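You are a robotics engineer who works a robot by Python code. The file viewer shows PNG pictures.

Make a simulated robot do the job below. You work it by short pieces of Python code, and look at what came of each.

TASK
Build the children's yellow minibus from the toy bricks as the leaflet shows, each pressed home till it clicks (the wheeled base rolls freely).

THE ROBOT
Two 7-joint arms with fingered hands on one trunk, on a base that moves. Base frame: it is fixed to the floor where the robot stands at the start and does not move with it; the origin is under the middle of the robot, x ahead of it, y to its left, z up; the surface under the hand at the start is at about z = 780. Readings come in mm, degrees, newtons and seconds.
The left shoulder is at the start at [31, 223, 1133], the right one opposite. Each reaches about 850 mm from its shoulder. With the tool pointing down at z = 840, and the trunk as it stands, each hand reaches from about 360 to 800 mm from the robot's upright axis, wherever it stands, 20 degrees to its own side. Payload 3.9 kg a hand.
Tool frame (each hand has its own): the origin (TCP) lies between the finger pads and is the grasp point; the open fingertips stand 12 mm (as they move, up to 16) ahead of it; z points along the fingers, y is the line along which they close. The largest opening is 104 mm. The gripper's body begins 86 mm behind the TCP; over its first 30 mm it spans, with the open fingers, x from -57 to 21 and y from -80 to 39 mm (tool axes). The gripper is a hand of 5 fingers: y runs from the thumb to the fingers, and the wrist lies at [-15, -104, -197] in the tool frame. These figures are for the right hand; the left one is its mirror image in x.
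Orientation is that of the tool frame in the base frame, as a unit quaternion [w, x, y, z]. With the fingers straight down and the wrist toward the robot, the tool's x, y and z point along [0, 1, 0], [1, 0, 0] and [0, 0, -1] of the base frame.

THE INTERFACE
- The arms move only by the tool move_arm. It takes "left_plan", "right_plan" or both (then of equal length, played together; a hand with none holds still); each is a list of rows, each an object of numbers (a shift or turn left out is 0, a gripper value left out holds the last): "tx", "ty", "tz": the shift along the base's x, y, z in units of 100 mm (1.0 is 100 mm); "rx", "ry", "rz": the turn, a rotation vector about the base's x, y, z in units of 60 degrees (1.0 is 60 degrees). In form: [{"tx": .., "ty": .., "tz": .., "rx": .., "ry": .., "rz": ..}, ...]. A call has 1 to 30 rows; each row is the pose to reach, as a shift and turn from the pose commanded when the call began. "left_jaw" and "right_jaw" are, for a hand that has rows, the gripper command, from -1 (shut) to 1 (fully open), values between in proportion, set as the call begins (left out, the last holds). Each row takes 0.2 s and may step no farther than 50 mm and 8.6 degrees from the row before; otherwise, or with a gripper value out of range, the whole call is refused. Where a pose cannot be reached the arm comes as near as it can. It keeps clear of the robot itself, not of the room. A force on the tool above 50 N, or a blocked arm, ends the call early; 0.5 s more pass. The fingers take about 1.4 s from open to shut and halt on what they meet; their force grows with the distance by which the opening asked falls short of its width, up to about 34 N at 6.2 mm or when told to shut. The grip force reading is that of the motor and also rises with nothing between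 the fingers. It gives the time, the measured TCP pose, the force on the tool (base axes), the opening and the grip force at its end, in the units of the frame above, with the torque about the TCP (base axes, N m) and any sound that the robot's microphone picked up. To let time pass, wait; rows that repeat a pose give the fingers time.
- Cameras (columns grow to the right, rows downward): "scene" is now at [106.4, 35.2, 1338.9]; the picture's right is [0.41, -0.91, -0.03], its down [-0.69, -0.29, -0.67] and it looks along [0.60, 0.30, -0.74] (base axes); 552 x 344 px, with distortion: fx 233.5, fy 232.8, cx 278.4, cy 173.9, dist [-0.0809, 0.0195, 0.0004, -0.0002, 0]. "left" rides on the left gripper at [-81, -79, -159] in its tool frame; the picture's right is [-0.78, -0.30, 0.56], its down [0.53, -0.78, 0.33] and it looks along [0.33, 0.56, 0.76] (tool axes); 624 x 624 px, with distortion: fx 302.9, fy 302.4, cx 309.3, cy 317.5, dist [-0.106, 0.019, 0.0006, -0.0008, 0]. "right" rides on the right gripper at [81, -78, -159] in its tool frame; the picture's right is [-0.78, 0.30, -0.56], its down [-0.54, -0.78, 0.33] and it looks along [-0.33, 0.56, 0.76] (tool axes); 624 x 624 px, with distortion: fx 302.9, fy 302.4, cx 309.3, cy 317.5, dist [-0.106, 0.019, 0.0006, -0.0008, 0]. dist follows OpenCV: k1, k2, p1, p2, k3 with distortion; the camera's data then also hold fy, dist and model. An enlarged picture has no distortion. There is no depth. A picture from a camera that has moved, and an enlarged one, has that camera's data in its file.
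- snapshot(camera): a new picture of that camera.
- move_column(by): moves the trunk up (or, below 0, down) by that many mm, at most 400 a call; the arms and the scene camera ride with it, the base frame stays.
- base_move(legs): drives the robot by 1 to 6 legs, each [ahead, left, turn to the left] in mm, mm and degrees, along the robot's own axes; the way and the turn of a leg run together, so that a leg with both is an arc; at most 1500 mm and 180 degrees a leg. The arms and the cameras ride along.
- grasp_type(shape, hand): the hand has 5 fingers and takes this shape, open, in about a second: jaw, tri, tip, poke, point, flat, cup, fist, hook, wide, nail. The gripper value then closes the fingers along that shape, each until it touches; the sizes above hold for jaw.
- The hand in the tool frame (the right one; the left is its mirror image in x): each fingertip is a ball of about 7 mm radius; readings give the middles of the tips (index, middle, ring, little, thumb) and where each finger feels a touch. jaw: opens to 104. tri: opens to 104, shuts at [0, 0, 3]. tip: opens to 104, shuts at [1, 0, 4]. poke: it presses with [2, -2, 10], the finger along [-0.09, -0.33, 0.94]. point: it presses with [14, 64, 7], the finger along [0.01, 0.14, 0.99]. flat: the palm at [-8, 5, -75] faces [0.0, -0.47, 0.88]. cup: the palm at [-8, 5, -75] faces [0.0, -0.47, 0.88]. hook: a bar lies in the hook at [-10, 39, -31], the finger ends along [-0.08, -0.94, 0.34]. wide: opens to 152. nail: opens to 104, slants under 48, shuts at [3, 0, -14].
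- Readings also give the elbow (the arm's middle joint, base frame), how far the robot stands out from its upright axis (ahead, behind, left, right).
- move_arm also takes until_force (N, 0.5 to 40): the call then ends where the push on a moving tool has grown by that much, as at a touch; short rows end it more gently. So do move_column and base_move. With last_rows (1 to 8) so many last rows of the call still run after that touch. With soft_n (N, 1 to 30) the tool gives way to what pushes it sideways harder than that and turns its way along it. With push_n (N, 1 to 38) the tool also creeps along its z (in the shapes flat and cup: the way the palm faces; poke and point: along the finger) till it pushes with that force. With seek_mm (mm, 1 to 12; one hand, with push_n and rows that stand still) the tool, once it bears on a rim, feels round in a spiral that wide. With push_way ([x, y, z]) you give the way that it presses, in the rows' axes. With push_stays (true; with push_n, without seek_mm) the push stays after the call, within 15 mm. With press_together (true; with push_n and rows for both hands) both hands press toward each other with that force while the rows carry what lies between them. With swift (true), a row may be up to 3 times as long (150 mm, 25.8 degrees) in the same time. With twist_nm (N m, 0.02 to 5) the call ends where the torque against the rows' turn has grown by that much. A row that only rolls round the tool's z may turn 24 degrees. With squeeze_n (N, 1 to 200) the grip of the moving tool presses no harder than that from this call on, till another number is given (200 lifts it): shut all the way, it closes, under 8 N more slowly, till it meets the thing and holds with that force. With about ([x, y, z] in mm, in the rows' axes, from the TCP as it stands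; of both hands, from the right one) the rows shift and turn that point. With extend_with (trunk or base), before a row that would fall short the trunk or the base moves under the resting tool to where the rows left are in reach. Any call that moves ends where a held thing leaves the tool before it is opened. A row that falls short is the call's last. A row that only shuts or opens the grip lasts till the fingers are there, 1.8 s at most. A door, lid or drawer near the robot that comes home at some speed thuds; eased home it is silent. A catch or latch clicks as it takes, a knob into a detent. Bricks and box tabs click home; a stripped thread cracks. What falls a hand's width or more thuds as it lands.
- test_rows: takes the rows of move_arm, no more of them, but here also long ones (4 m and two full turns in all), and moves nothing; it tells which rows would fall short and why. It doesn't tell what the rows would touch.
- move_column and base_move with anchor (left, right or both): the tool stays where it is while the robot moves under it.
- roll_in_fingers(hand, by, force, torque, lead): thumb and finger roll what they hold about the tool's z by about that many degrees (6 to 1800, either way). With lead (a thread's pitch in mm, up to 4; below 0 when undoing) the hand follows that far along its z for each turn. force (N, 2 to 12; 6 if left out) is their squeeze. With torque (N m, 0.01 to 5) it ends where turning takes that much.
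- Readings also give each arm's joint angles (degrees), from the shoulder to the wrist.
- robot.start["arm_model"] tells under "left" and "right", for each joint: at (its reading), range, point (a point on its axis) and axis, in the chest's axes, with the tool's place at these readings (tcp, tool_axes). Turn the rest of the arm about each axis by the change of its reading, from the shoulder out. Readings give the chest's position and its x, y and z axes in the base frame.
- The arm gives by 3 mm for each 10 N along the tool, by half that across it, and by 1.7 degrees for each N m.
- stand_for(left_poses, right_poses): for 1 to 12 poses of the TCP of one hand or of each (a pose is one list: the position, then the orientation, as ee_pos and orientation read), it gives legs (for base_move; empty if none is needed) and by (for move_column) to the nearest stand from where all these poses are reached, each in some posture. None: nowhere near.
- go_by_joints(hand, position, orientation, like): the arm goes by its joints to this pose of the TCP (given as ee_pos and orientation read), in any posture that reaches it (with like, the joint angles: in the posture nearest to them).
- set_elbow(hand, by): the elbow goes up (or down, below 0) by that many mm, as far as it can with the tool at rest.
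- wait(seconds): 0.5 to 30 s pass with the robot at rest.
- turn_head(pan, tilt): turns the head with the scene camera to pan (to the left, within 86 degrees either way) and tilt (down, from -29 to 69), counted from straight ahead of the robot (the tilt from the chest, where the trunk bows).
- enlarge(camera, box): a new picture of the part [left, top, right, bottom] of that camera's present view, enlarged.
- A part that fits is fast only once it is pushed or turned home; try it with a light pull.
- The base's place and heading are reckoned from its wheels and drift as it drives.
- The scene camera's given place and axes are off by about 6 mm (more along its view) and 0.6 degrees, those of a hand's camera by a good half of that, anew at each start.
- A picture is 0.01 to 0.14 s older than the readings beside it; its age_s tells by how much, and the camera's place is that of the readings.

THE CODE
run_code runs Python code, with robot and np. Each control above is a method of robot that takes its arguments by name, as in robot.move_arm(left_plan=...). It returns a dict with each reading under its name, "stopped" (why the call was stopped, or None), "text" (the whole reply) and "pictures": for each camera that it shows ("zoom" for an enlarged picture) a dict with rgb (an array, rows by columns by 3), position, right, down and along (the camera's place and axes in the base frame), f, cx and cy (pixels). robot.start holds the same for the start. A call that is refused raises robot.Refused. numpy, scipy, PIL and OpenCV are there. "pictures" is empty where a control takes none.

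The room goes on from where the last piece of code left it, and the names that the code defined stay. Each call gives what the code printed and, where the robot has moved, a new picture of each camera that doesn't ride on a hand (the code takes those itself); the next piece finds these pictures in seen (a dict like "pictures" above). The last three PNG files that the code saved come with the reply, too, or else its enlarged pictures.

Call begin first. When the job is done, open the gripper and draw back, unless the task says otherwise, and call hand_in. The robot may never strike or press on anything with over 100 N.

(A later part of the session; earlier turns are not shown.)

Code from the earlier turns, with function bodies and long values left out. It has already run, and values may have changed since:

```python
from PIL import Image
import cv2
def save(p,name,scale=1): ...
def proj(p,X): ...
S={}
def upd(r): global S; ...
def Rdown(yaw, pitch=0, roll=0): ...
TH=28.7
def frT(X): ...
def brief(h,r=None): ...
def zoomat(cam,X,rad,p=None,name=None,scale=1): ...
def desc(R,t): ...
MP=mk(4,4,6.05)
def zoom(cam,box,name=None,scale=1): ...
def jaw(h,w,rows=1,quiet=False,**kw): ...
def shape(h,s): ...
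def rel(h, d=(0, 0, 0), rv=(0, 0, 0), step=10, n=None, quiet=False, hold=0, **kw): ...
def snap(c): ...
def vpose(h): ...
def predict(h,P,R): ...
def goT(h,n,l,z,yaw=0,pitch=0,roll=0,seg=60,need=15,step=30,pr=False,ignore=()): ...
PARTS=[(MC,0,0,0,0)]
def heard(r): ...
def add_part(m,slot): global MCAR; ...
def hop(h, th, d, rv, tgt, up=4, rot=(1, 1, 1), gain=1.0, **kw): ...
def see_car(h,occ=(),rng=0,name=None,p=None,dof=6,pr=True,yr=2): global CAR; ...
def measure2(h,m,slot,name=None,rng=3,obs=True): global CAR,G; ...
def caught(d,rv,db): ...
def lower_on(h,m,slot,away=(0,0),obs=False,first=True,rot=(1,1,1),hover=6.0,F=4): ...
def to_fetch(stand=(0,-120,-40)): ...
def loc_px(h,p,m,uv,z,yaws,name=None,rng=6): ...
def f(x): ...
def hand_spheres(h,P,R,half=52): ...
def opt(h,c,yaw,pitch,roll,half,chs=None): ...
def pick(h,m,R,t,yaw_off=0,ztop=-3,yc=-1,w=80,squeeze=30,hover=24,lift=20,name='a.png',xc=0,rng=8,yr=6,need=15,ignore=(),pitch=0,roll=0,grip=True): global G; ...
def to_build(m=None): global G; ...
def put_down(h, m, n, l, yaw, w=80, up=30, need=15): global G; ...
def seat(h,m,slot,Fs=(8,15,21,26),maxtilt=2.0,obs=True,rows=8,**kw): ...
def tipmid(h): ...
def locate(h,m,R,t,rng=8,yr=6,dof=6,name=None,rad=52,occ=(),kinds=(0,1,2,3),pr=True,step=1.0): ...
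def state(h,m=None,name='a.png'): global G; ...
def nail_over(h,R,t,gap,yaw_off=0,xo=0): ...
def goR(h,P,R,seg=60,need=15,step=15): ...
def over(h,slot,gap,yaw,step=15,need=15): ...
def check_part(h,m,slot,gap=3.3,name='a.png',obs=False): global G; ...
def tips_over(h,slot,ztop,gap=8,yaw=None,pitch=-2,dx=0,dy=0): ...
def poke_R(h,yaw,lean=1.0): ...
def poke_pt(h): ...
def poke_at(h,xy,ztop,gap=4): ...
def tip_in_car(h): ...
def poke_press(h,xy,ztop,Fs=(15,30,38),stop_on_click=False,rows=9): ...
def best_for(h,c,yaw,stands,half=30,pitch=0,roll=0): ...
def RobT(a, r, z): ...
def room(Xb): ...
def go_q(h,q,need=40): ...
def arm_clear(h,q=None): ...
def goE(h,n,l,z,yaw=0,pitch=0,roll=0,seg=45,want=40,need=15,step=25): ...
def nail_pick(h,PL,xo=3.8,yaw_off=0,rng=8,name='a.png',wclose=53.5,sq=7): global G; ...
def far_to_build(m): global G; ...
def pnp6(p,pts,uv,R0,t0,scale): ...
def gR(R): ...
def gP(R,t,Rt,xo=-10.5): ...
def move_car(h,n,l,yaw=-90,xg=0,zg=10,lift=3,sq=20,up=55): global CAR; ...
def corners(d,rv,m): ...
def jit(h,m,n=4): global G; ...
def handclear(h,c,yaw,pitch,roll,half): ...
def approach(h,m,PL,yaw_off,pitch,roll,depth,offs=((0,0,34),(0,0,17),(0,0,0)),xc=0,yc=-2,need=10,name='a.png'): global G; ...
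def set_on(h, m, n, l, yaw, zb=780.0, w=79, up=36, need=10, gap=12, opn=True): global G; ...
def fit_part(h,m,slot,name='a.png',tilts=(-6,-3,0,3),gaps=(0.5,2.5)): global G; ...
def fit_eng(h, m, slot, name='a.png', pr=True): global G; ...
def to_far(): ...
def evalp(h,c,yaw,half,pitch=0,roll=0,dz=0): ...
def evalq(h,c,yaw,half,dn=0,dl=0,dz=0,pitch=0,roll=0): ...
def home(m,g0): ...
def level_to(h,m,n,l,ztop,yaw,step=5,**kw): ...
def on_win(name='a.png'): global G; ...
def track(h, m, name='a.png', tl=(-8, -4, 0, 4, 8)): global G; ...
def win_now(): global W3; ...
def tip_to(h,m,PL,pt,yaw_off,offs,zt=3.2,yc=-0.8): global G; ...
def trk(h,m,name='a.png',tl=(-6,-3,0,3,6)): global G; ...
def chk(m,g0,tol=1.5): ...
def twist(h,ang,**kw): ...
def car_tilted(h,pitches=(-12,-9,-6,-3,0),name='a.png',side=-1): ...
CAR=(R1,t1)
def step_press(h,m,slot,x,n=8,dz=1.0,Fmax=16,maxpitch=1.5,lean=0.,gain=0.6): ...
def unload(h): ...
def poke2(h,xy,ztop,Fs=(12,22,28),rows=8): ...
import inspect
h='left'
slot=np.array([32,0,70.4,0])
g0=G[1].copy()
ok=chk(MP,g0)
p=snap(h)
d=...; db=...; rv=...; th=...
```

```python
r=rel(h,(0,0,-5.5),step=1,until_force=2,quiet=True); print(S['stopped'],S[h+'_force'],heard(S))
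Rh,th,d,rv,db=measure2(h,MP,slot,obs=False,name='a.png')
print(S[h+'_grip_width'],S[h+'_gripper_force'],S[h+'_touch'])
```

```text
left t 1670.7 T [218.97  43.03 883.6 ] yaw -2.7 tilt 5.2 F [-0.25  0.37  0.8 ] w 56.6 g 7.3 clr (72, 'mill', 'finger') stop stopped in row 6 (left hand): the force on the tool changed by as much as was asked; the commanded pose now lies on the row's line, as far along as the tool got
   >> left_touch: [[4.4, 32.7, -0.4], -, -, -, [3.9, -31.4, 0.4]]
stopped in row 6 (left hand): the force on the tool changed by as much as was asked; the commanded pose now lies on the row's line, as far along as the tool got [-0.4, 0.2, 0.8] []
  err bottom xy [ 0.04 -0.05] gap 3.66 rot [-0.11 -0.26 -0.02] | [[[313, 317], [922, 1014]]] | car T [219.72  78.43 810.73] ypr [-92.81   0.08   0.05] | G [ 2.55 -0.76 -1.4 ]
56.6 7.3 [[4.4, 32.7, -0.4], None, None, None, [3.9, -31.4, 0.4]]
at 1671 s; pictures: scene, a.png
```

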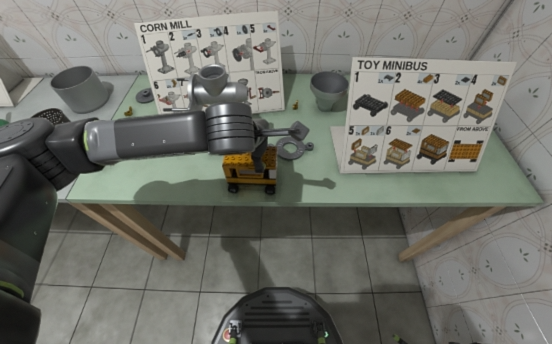

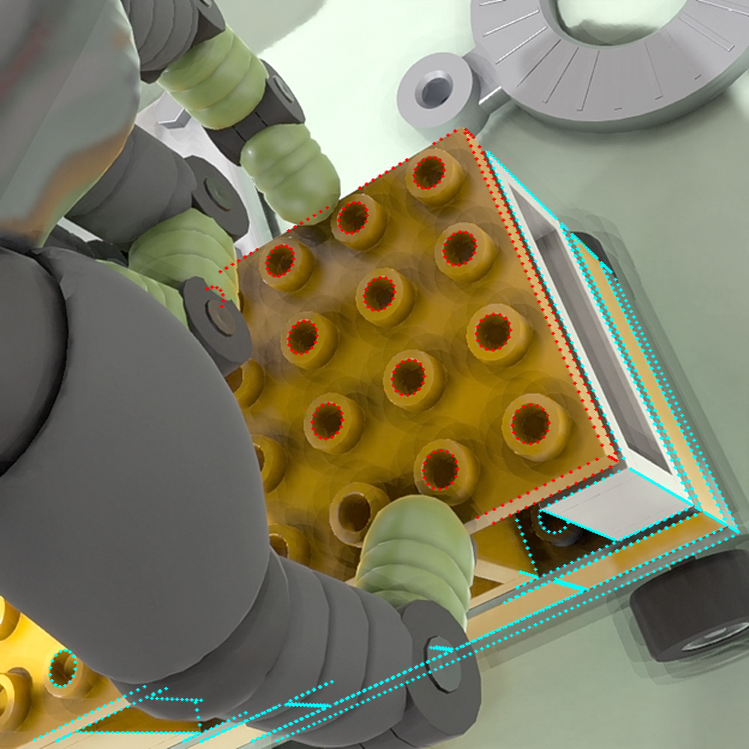

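```python
r=jaw(h,68,rows=1,quiet=True); print(heard(r),S[h+'_touch'],S[h+'_grip_width'])
rel(h,(0,0,40),step=8)
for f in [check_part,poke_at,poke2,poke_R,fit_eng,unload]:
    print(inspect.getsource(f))
```

```text
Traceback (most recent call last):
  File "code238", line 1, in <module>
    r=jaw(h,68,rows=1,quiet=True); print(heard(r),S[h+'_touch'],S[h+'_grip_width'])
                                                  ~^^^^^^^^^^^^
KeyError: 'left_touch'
at 1672 s; pictures: scene
```

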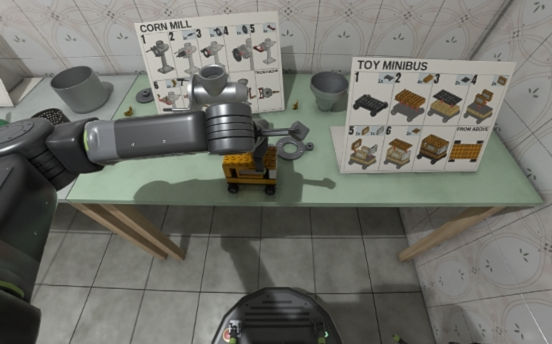

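```python
print(heard(S),S.get(h+'_touch'),S[h+'_grip_width'])
rel(h,(0,0,40),step=8)
p=snap(h); save(p,'b.png')
```

```text
[] None 68.9
left t 1673.9 T [219.46  43.1  923.5 ] yaw -2.8 tilt 5.1 F [-0.36 -0.03 -0.7 ] w 68.9 g 0.0 clr (69, 'mill', 'finger') stop None
at 1674 s; pictures: scene, b.png
```

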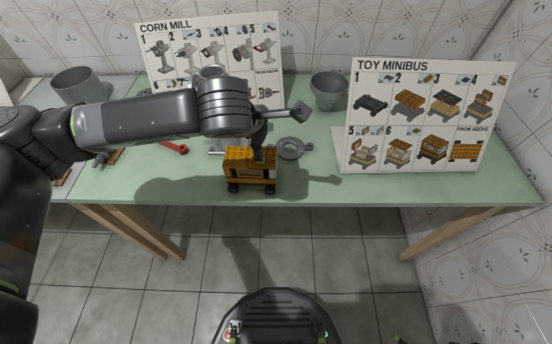

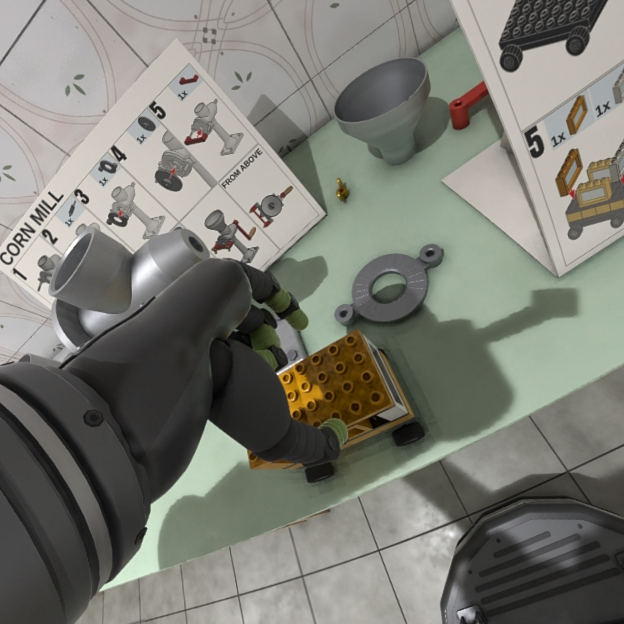

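```python
Rh,th,d,rv,db=check_part(h,MP,slot,name='b.png')
shape(h,'poke')
Rp=poke_R(h,-2)
ok=goR(h,CAR[1]+CAR[0]@[32,0,73.7+4.3+7+20]-Rp@np.array(S[h+'_fingertips'][0]),Rp)
print(ok,tip_in_car(h))
Rh,th,d,rv,db=check_part(h,MP,slot)
```

```text
  err bottom xy [ 0.07 -0.19] gap 4.03 rot [-0.09 -0.16 -0.04] | [[[431, 432], [926, 1044]]] | car T [219.95  78.28 811.1 ] ypr [-92.8    0.03  -0.03] | G [ 6.29 -0.47 38.31]
left t 1676.9 T [210.75  48.22 919.4 ] yaw -0.9 tilt 20.5 F [-0.1 -0.4  0.1] w 0.0 g 0.1 clr (92, 'mill', 'finger') stop None
True [ 32.75  -7.13 106.27]
  err bottom xy [ 0.08 -0.29] gap 3.82 rot [-0.03 -0.28  0.02] | [[[344, 369], [1368, 1739]]] | car T [219.1   77.85 811.11] ypr [-92.95   0.05  -0.02] | G [ 0.28 -4.95 34.8 ]
at 1677 s; pictures: scene, b.png, a.png
```

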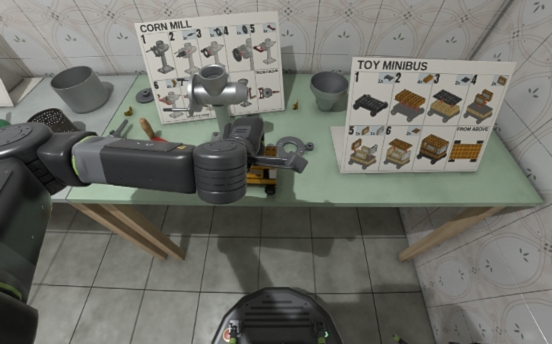

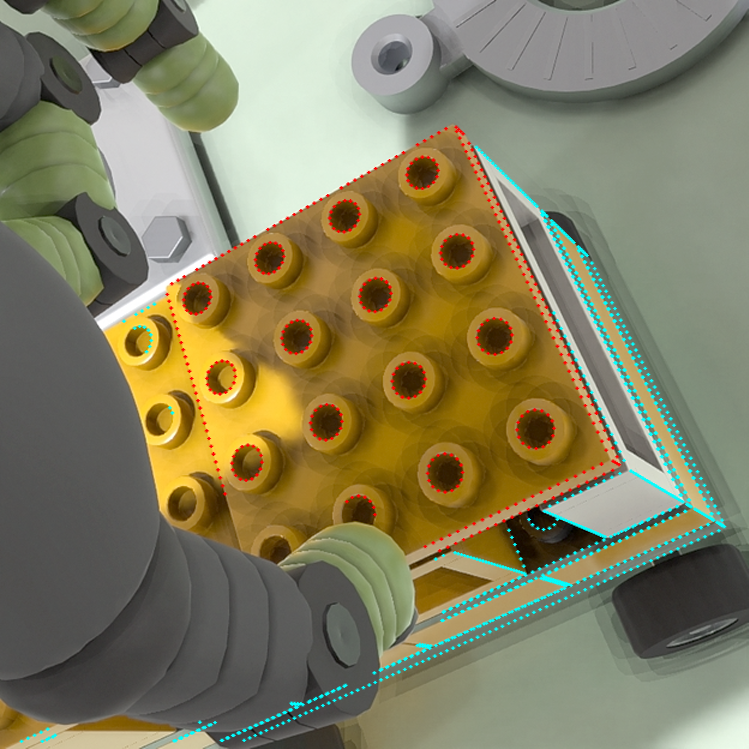

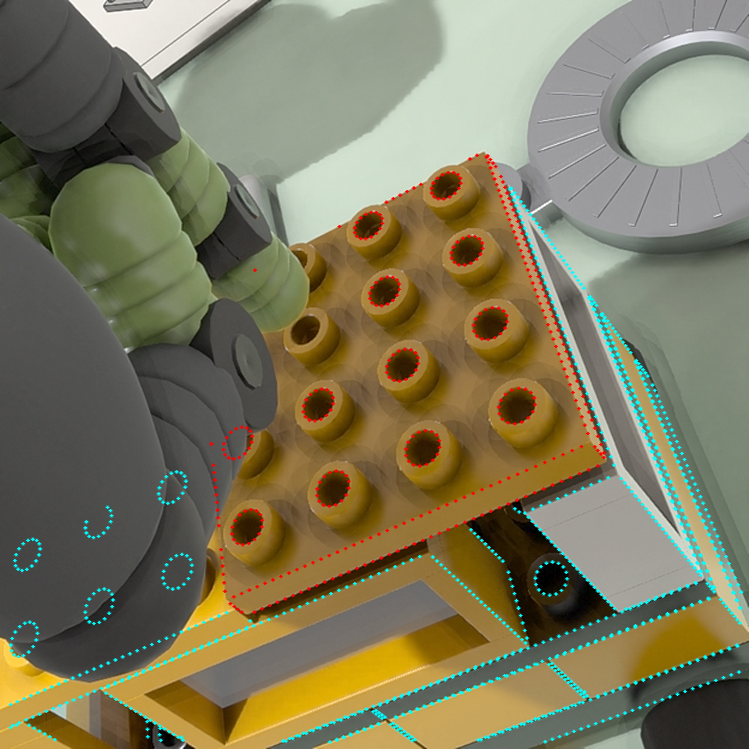

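```python
poke_at(h,(32,0),73.7,gap=8)
Rh,th,d,rv,db=check_part(h,MP,slot,name='b.png')
print(tip_in_car(h))
if np.abs(db[:2]).max()<0.5:
    got=poke2(h,(32,0),73.7)
    print('click',got)
    x,d,tr=fit_eng(h,MP,slot)
```

```text
err bottom xy [ 0.06 -0.24] gap 3.77 rot [-0.02 -0.29  0.02] | [[[319, 342], [1382, 1731]]] | car T [220.2   77.42 810.9 ] ypr [-92.99   0.05  -0.08] | G [-1.96 -6.39 20.85]
[31.29 -0.05 93.45]
left t 1681.1 T [215.92  46.41 894.  ] yaw -0.9 tilt 20.4 F [-0.47 -0.65  1.6 ] w 0.0 g 0.2 clr (88, 'mill', 'finger') stop stopped in row 10 (left hand): the force on the tool changed by as much as was asked; the commanded pose now lies on the row's line, as far along as the tool got
   >> left_touch: [[-2.6, -0.5, 6.6], -, -, -, -]
     tip [33.31  0.1  81.52]
  press 12 F [-1.3   0.22 10.3 ] tq [-0.02 -0.07  0.03] stop None []
     tip [32.54 -1.05 79.36]
  press 22 F [-1.82  0.28 19.4 ] tq [-0.04 -0.07  0.04] stop None []
     tip [35.25 -1.11 77.89]
  press 28 F [-4.3   0.61 27.  ] tq [-0.   -0.11  0.  ] stop None ['heard: click']
     tip [34.38 -0.74 76.35]
     unload F [-7.91  0.18 19.72] []
     unload F [-5.34  0.09 11.45] []
     unload F [-3.4  -0.13  6.03] []
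     unload F [-0.45 -0.26  2.49] []
     unload F [-0.46  0.05  1.37] []
     unload F [-0.16 -0.09  0.06] []
click True
  engaged: gap -0.01 tilt x 0.04 y -0.01 top off [-0. -0.] inl 285/342 | car T [220.21  78.14 811.8 ] ypr [-92.67   0.13   0.02] | G [-0.02 -2.8  24.41]
at 1695 s; pictures: scene, b.png, a.png
```

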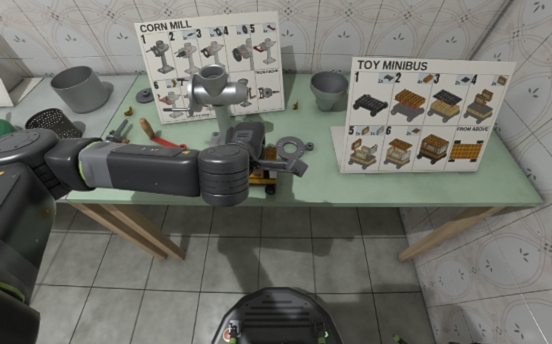

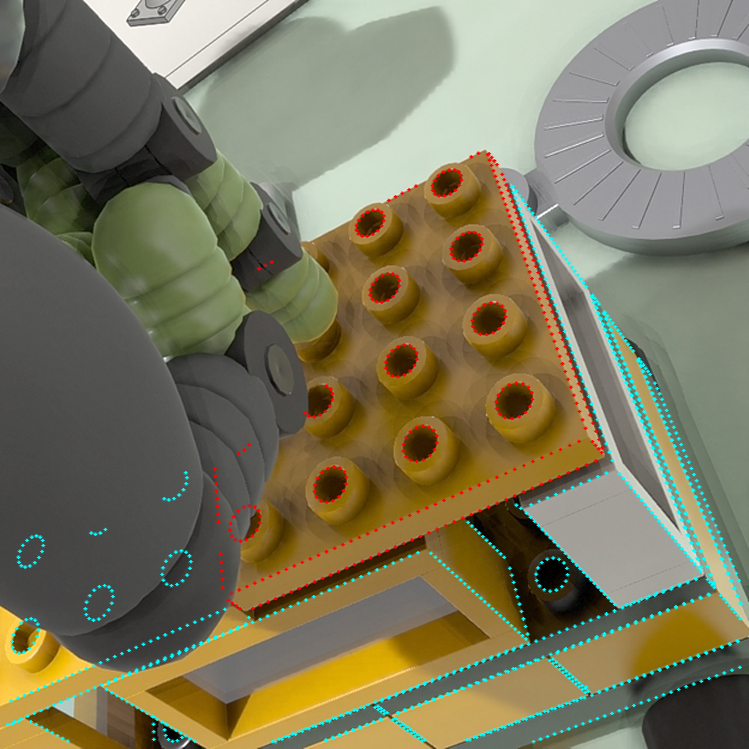

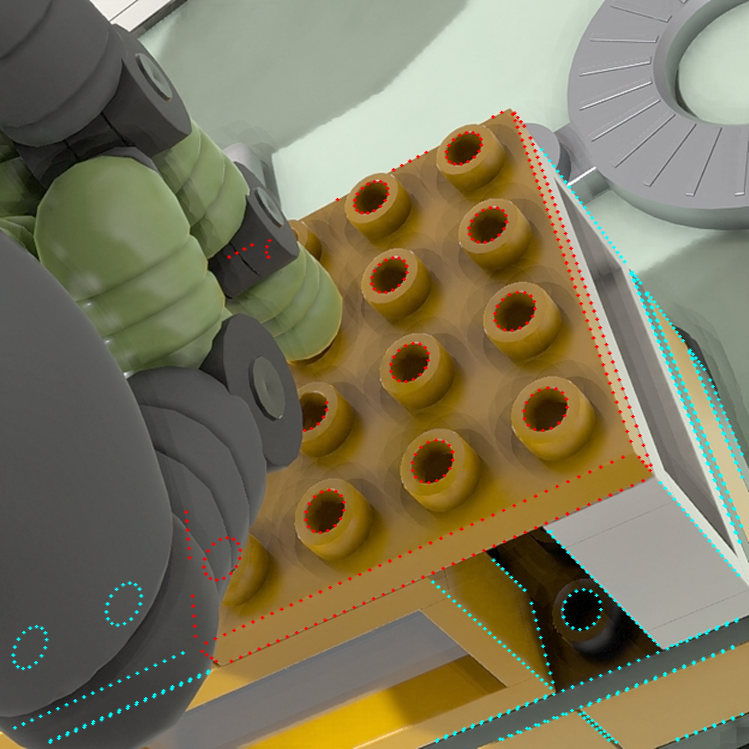

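```python
add_part(MP,slot)
rel(h,(0,0,30),step=10)
P,Rn=vpose(h)
ok=goR(h,frT([150,150,945]),Rn)
print(ok)
see_car(h,rng=3,name='c.png')
p=snap(h); z=zoomat(h,CAR[1]+[0,0,30],95,p); save(z,'a.png')
z=zoom('scene',[338,50,520,182]); save(z,'b.png')
for q in PARTS: print({k:(v if not isinstance(v,(np.ndarray,dict)) else '..') for k,v in q.items()} if isinstance(q,dict) else [ (x if not isinstance(x,dict) else (x.get('a'),x.get('b'),x.get('H'))) for x in q])
```

```text
left t 1696.0 T [212.78  46.31 937.1 ] yaw -1.1 tilt 20.1 F [-0.27 -0.08 -0.4 ] w 0.0 g 0.1 clr (92, 'mill', 'finger') stop None
left t 1699.4 T [168.41 121.45 941.2 ] yaw -0.9 tilt 20.5 F [-0.33 -0.39 -0.2 ] w 0.0 g 0.0 clr (95, 'mill', 'finger') stop None
   >> left hand out of reach, approached as far as the arm can: row 1 (row 1: joint 4 at its end (1 is at the shoulder); short by 6.0 mm and 0.0 degrees)
False
  car T [220.24  76.89 810.42] ypr [-92.78   0.02   0.04] n 2649 inl 1946 med 0.088
[(63.7, 31.7, 9.65), 0, 0, 0, 0]
[(31.7, 15.7, 18.85), np.float64(16.0), np.float64(0.0), np.float64(19.2), np.float64(90.0)]
[(31.7, 15.7, 18.85), np.float64(48.0), np.float64(0.0), np.float64(19.2), np.float64(90.0)]
[(31.7, 15.7, 18.85), np.float64(-16.0), np.float64(0.0), np.float64(19.2), np.float64(90.0)]
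[(31.7, 15.7, 18.85), np.float64(-48.0), np.float64(0.0), np.float64(19.2), np.float64(90.0)]
[(31.7, 31.7, 6.05), np.float64(32.0), np.float64(0.0), np.float64(25.6), np.float64(0.0)]
[(31.7, 31.7, 6.05), np.float64(-32.0), np.float64(0.0), np.float64(25.6), np.float64(0.0)]
[(31.7, 7.7, 38.0), np.float64(0.0), np.float64(24.0), np.float64(64.0), np.float64(0.0)]
[(31.7, 7.7, 38.0), np.float64(0.0), np.float64(-24.0), np.float64(64.0), np.float64(0.0)]
[(31.7, 7.7, 38.0), np.float64(-56.0), np.float64(0.0), np.float64(64.0), np.float64(90.0)]
[(31.7, 7.7, 38.0), np.float64(56.0), np.float64(0.0), np.float64(64.0), np.float64(90.0)]
[(31.7, 31.7, 6.05), np.float64(-32.0), np.float64(0.0), np.float64(70.4), np.float64(0.0)]
[(31.7, 31.7, 6.05), np.float64(32.0), np.float64(0.0), np.float64(70.4), np.float64(0.0)]
at 1699 s; pictures: scene, c.png, a.png, b.png
```

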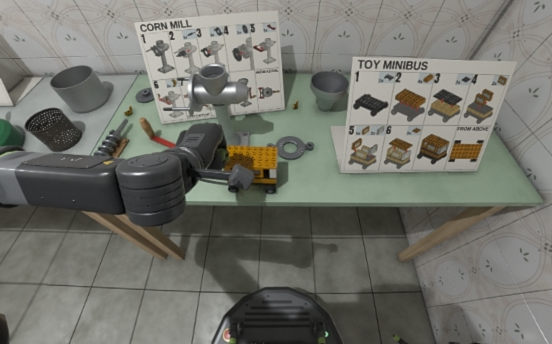

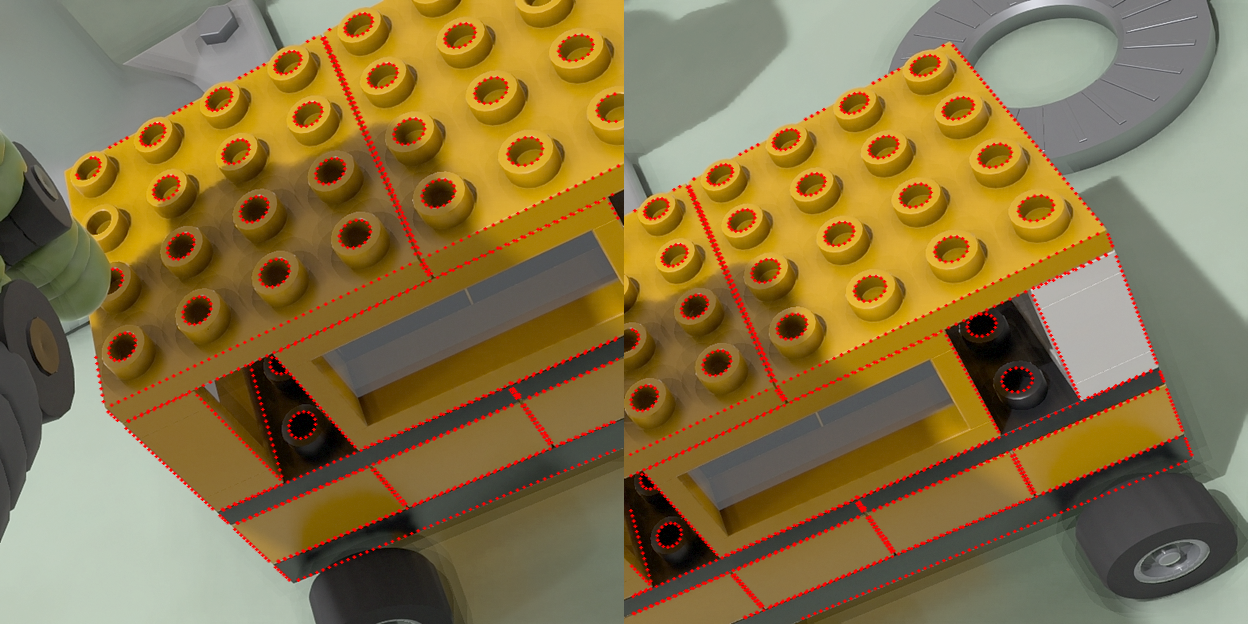

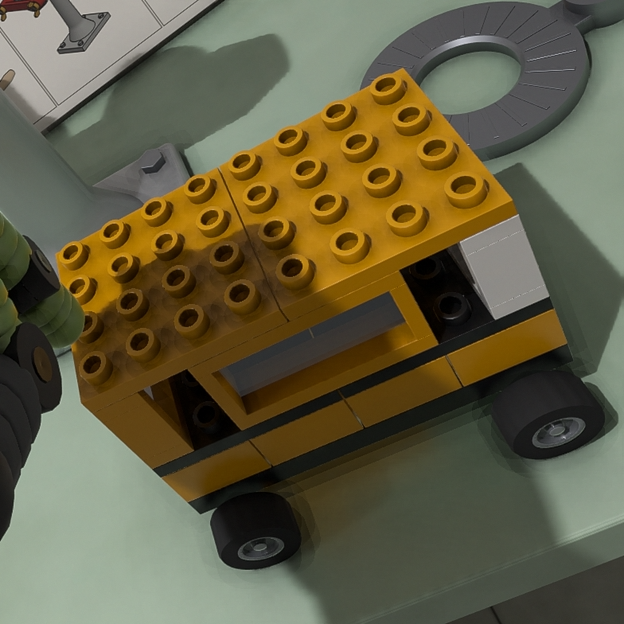

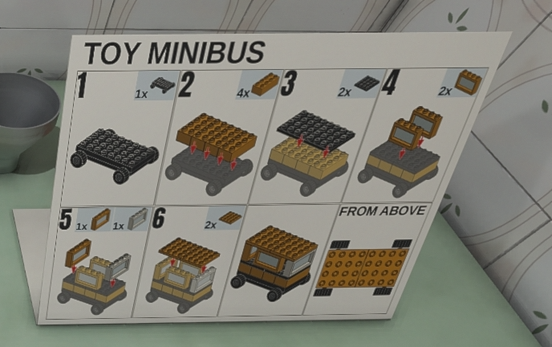

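```python
p=snap(h); save(p,'a.png')
st=robot.start['pictures']['scene']; Image.fromarray(st['rgb']).resize((1104,688),Image.LANCZOS).save('b.png')
z1=zoom('scene',[345,112,425,172]); z2=zoom('scene',[410,112,495,175])
Image.fromarray(np.hstack([cv2.resize(z1['rgb'],(640,480)),cv2.resize(z2['rgb'],(640,480))])).save('c.png')
print(st['position'],st['along']); print(S[h+'_joints'] if h+'_joints' in S else [k for k in S])
```

```text
[ 106.4   35.2 1338.9] [ 0.6   0.3  -0.74]
['stopped', 'text', 'time_s', 'left_ee_pos', 'left_orientation', 'left_force', 'left_ft_torque', 'left_grip_width', 'left_gripper_force', 'left_shape', 'left_fingertips', 'left_joint angles', 'left_elbow', 'left hand out of reach, approached as far as the arm can', 'right_ee_pos', 'right_orientation', 'right_force', 'right_ft_torque', 'right_grip_width', 'right_gripper_force', 'right_shape', 'right_fingertips', 'right_joint angles', 'right_elbow', "left joints allow a turn about the tool's z of", 'trunk travel left (down, up)', 'robot x, y, heading', 'stands out', 'chest position', 'chest axes', 'head pan, tilt', 'pictures']
at 1699 s; pictures: a.png, b.png, c.png
```

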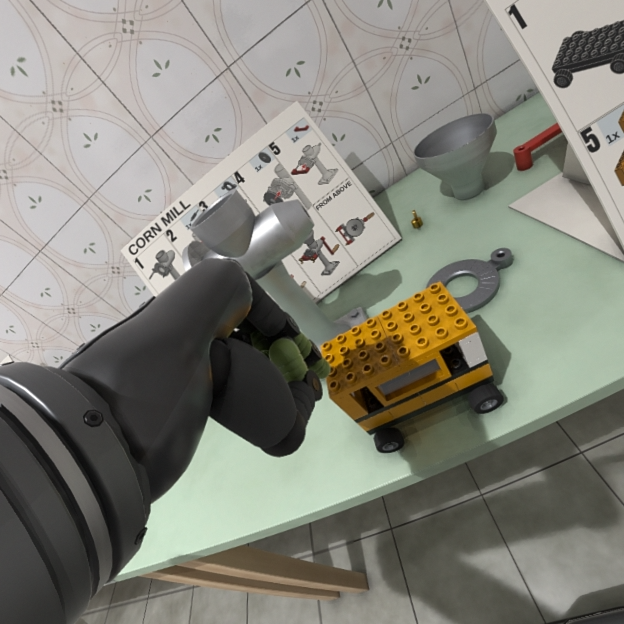

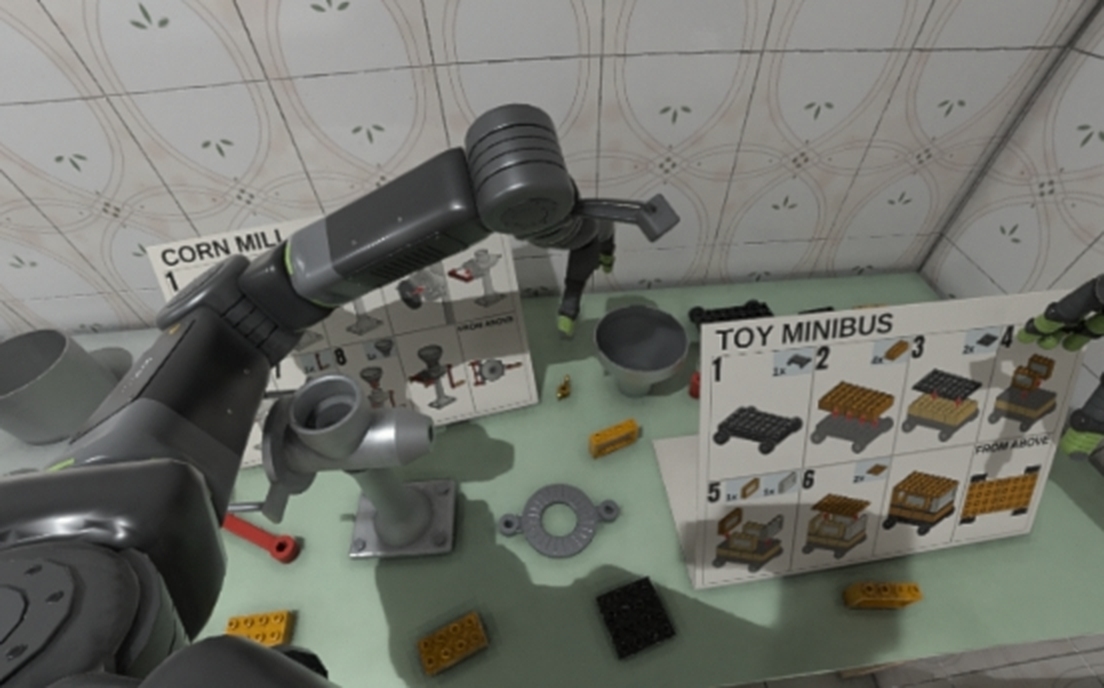

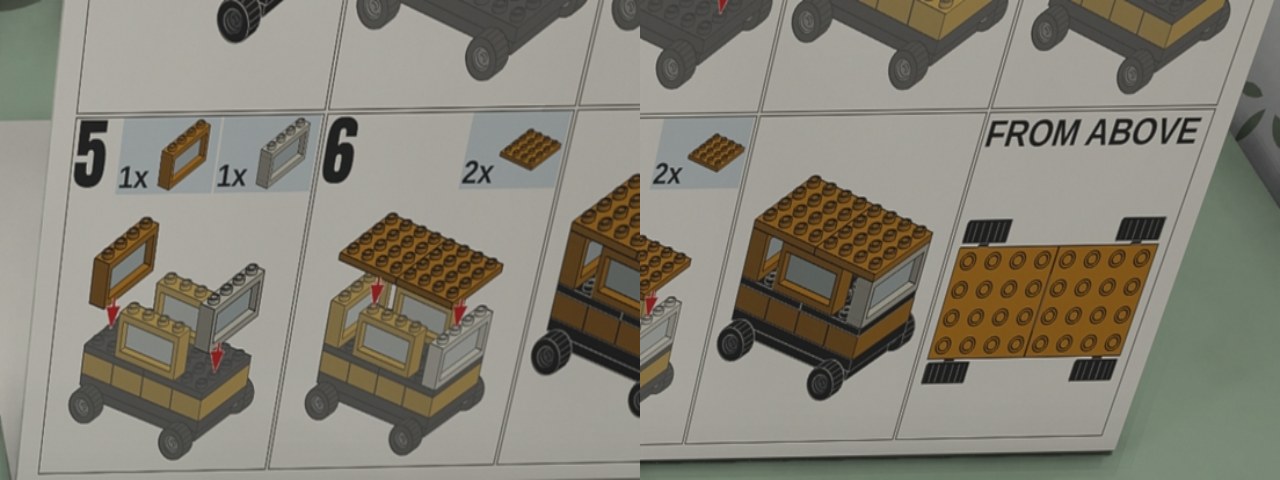

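```python
for s_ in ([-32,0,70.4,0],[32,0,70.4,0]):
    x,d,tr=fit_eng(h,MP,np.array(s_,float),name=None)
ok=goT(h,175,150,975,yaw=-2); print(ok)
shape(h,'jaw'); jaw(h,104,quiet=True)
brief(h); print(S[h+'_joint angles'],S['right_grip_width'],S['robot x, y, heading'])
p=snap(h); z=zoomat(h,CAR[1]+[0,0,30],95,p); save(z,'a.png')
```

```text
engaged: gap 0.00 tilt x -0.13 y 0.11 top off [0.01 0.01] inl 341/412 | car T [220.15  76.84 810.51] ypr [-92.77  -0.02   0.08] | G [-3.95 29.23 74.44]
  engaged: gap -0.07 tilt x 0.21 y -0.05 top off [-0.01 -0.02] inl 384/436 | car T [220.09  76.85 810.45] ypr [-92.71   0.05  -0.09] | G [-67.7   27.6   80.59]
left t 1700.3 T [174.75 150.92 975.5 ] yaw -2.0 tilt 0.5 F [ 0.37  0.25 -0.1 ] w 0.0 g 0.0 clr (79, 'mill', 'finger') stop None
True
left t 1701.8 T [174.75 150.92 975.4 ] yaw -2.0 tilt 0.4 F [ 0.29 -0.73 -0.3 ] w 96.5 g 0.1 clr (41, 'mill', 'finger') stop None
   >> left_mean force: [0.32, 0.2, -0.06] | right_mean force: [-0.01, -0.03, 0.37]
[90.8, 47.9, -78.6, 132.2, 58.2, -92.2, 79.0] 102.0 [-218.4, -104.8, 28.8]
at 1702 s; pictures: scene, a.png
```

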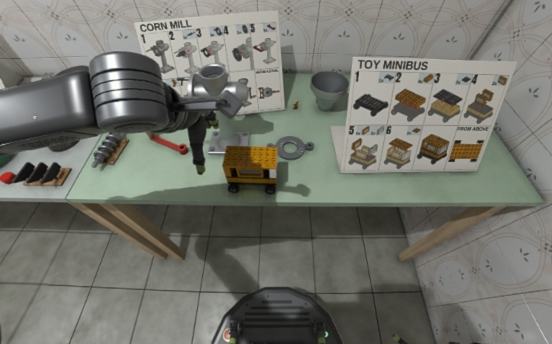

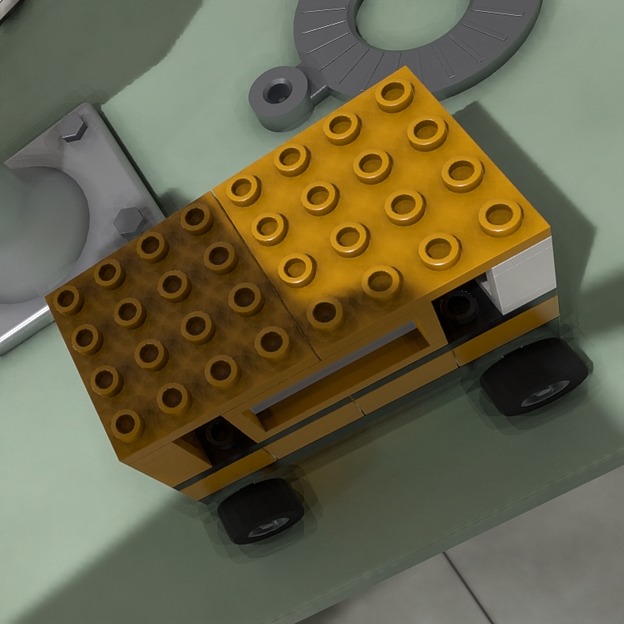

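```python
c0=CAR[1].copy()
upd(robot.wait(seconds=5)); print(heard(S))
see_car(h,rng=3); print('moved',CAR[1]-c0)
ps=snap('scene')
def topdown(p):
    n,l=np.meshgrid(np.arange(680,130,-1.0),np.arange(560,-520,-1.0),indexing='ij')
    e1=frT([1,0,0])-frT([0,0,0]); e2=frT([0,1,0])-frT([0,0,0])
    X=frT([0,0,783])+n.reshape(-1,1)*e1+l.reshape(-1,1)*e2
    q=dict(p); 
    for k in ('position','right','down','along'): q[k]=np.array(q[k],float)
    uv=proj(q,X).astype(np.float32).reshape(*n.shape,2)
    return cv2.remap(p['rgb'],uv[...,0],uv[...,1],cv2.INTER_CUBIC)
Image.fromarray(np.vstack([topdown(st),topdown(ps)])).save('a.png')
z=zoomat('scene',CAR[1]+[0,0,25],90,ps); save(z,'b.png')
```

```text
[]
  car T [221.16  77.28 810.94] ypr [-92.71   0.02   0.03] n 2565 inl 1932 med 0.084
moved [0.74 0.9  0.49]
at 1713 s; pictures: scene, a.png, b.png
```

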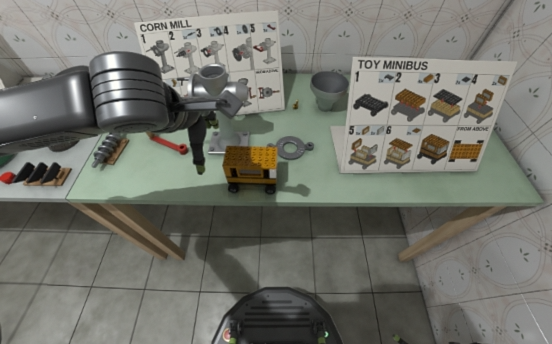

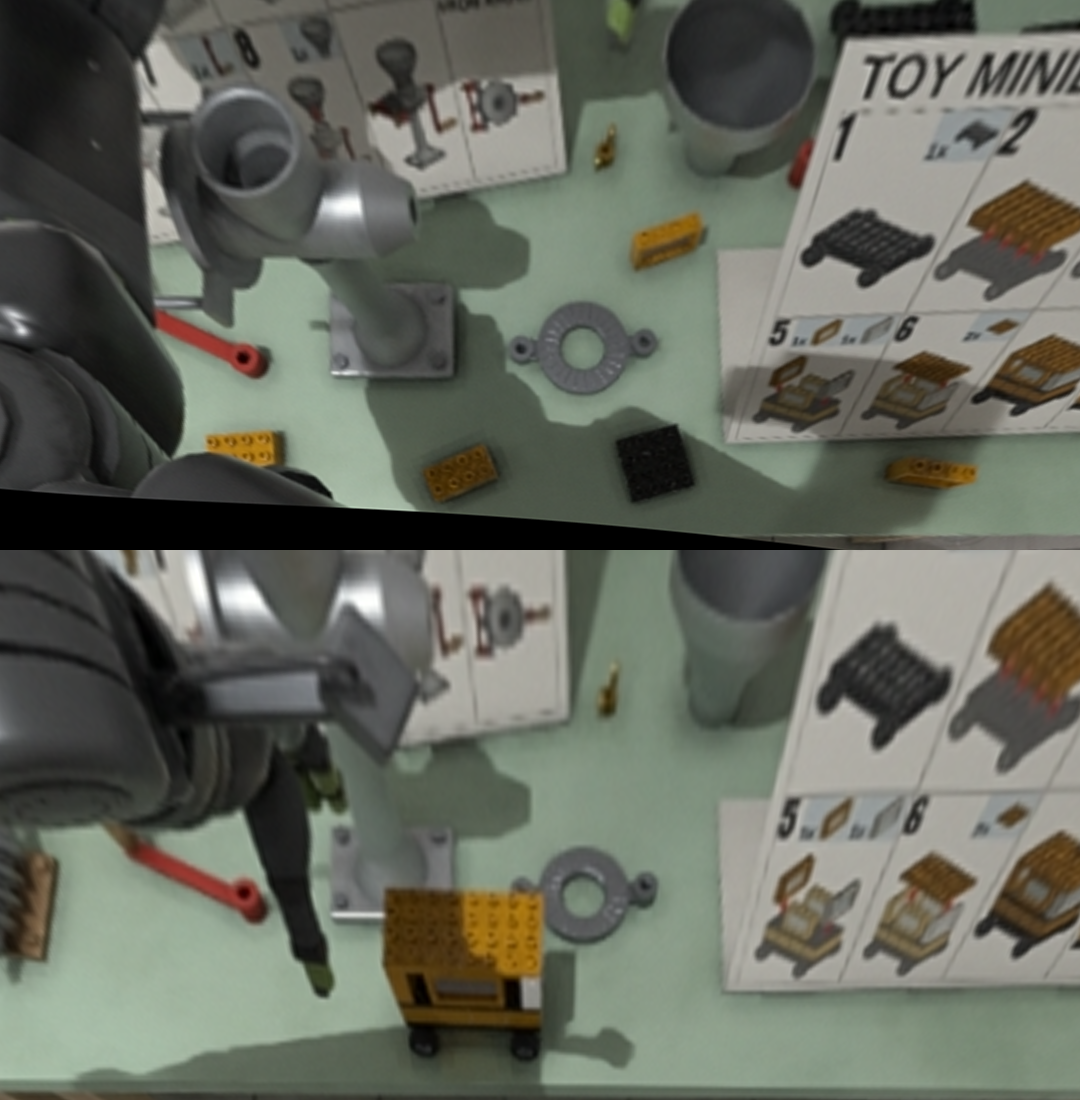

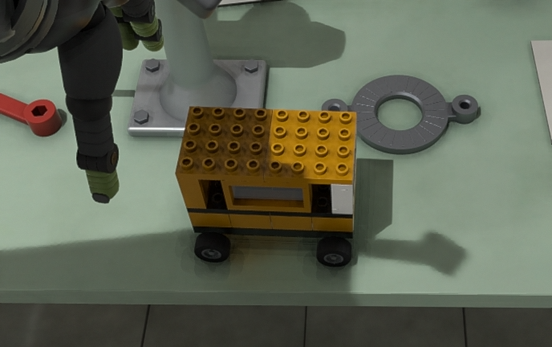

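```python
for tgt in [(165,150,1040),(175,120,1040),(170,100,1030)]:
    c,e,q=predict(h,frT(list(tgt)),Rdown(-2+TH)); print(tgt,c[:2],round(e,1),np.round(q,0))
ok=goT(h,172,130,1035,yaw=-2); print(ok)
see_car(h,rng=3)
z=zoomat('scene',CAR[1]+[0,0,25],90,snap('scene')); save(z,'b.png')
```

```text
(165, 150, 1040) [(74, 'mill', 'finger'), (316, 'leaf', 'finger')] 0.0 [ 98.  47. -73. 131.  69. -97.  78.]
(175, 120, 1040) [(66, 'mill', 'finger'), (285, 'leaf', 'finger')] 0.0 [ 99.  40. -74. 127.  67. -99.  80.]
(170, 100, 1030) [(70, 'mill', 'finger'), (267, 'leaf', 'finger')] 0.0 [  98.   37.  -75.  128.   66. -100.   84.]
left t 1716.4 T [ 172.54  130.24 1035.1 ] yaw -2.0 tilt 0.5 F [ 0.12 -0.41 -1.1 ] w 96.5 g 0.1 clr (68, 'mill', 'finger') stop None
True
  car T [220.23  77.39 812.78] ypr [-92.64   0.15   0.1 ] n 2691 inl 2032 med 0.074
at 1719 s; pictures: scene, b.png
```

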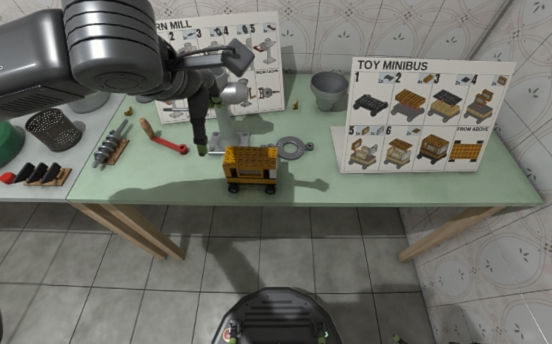

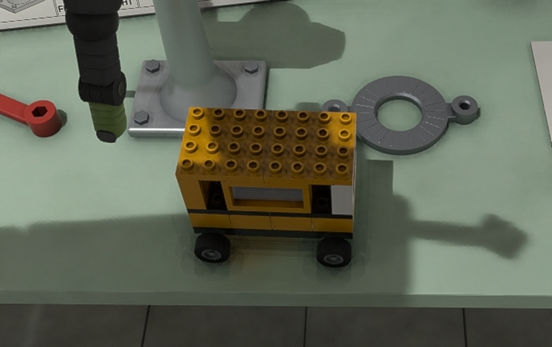

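Request:
hand_in()

```text
Handed in.
```

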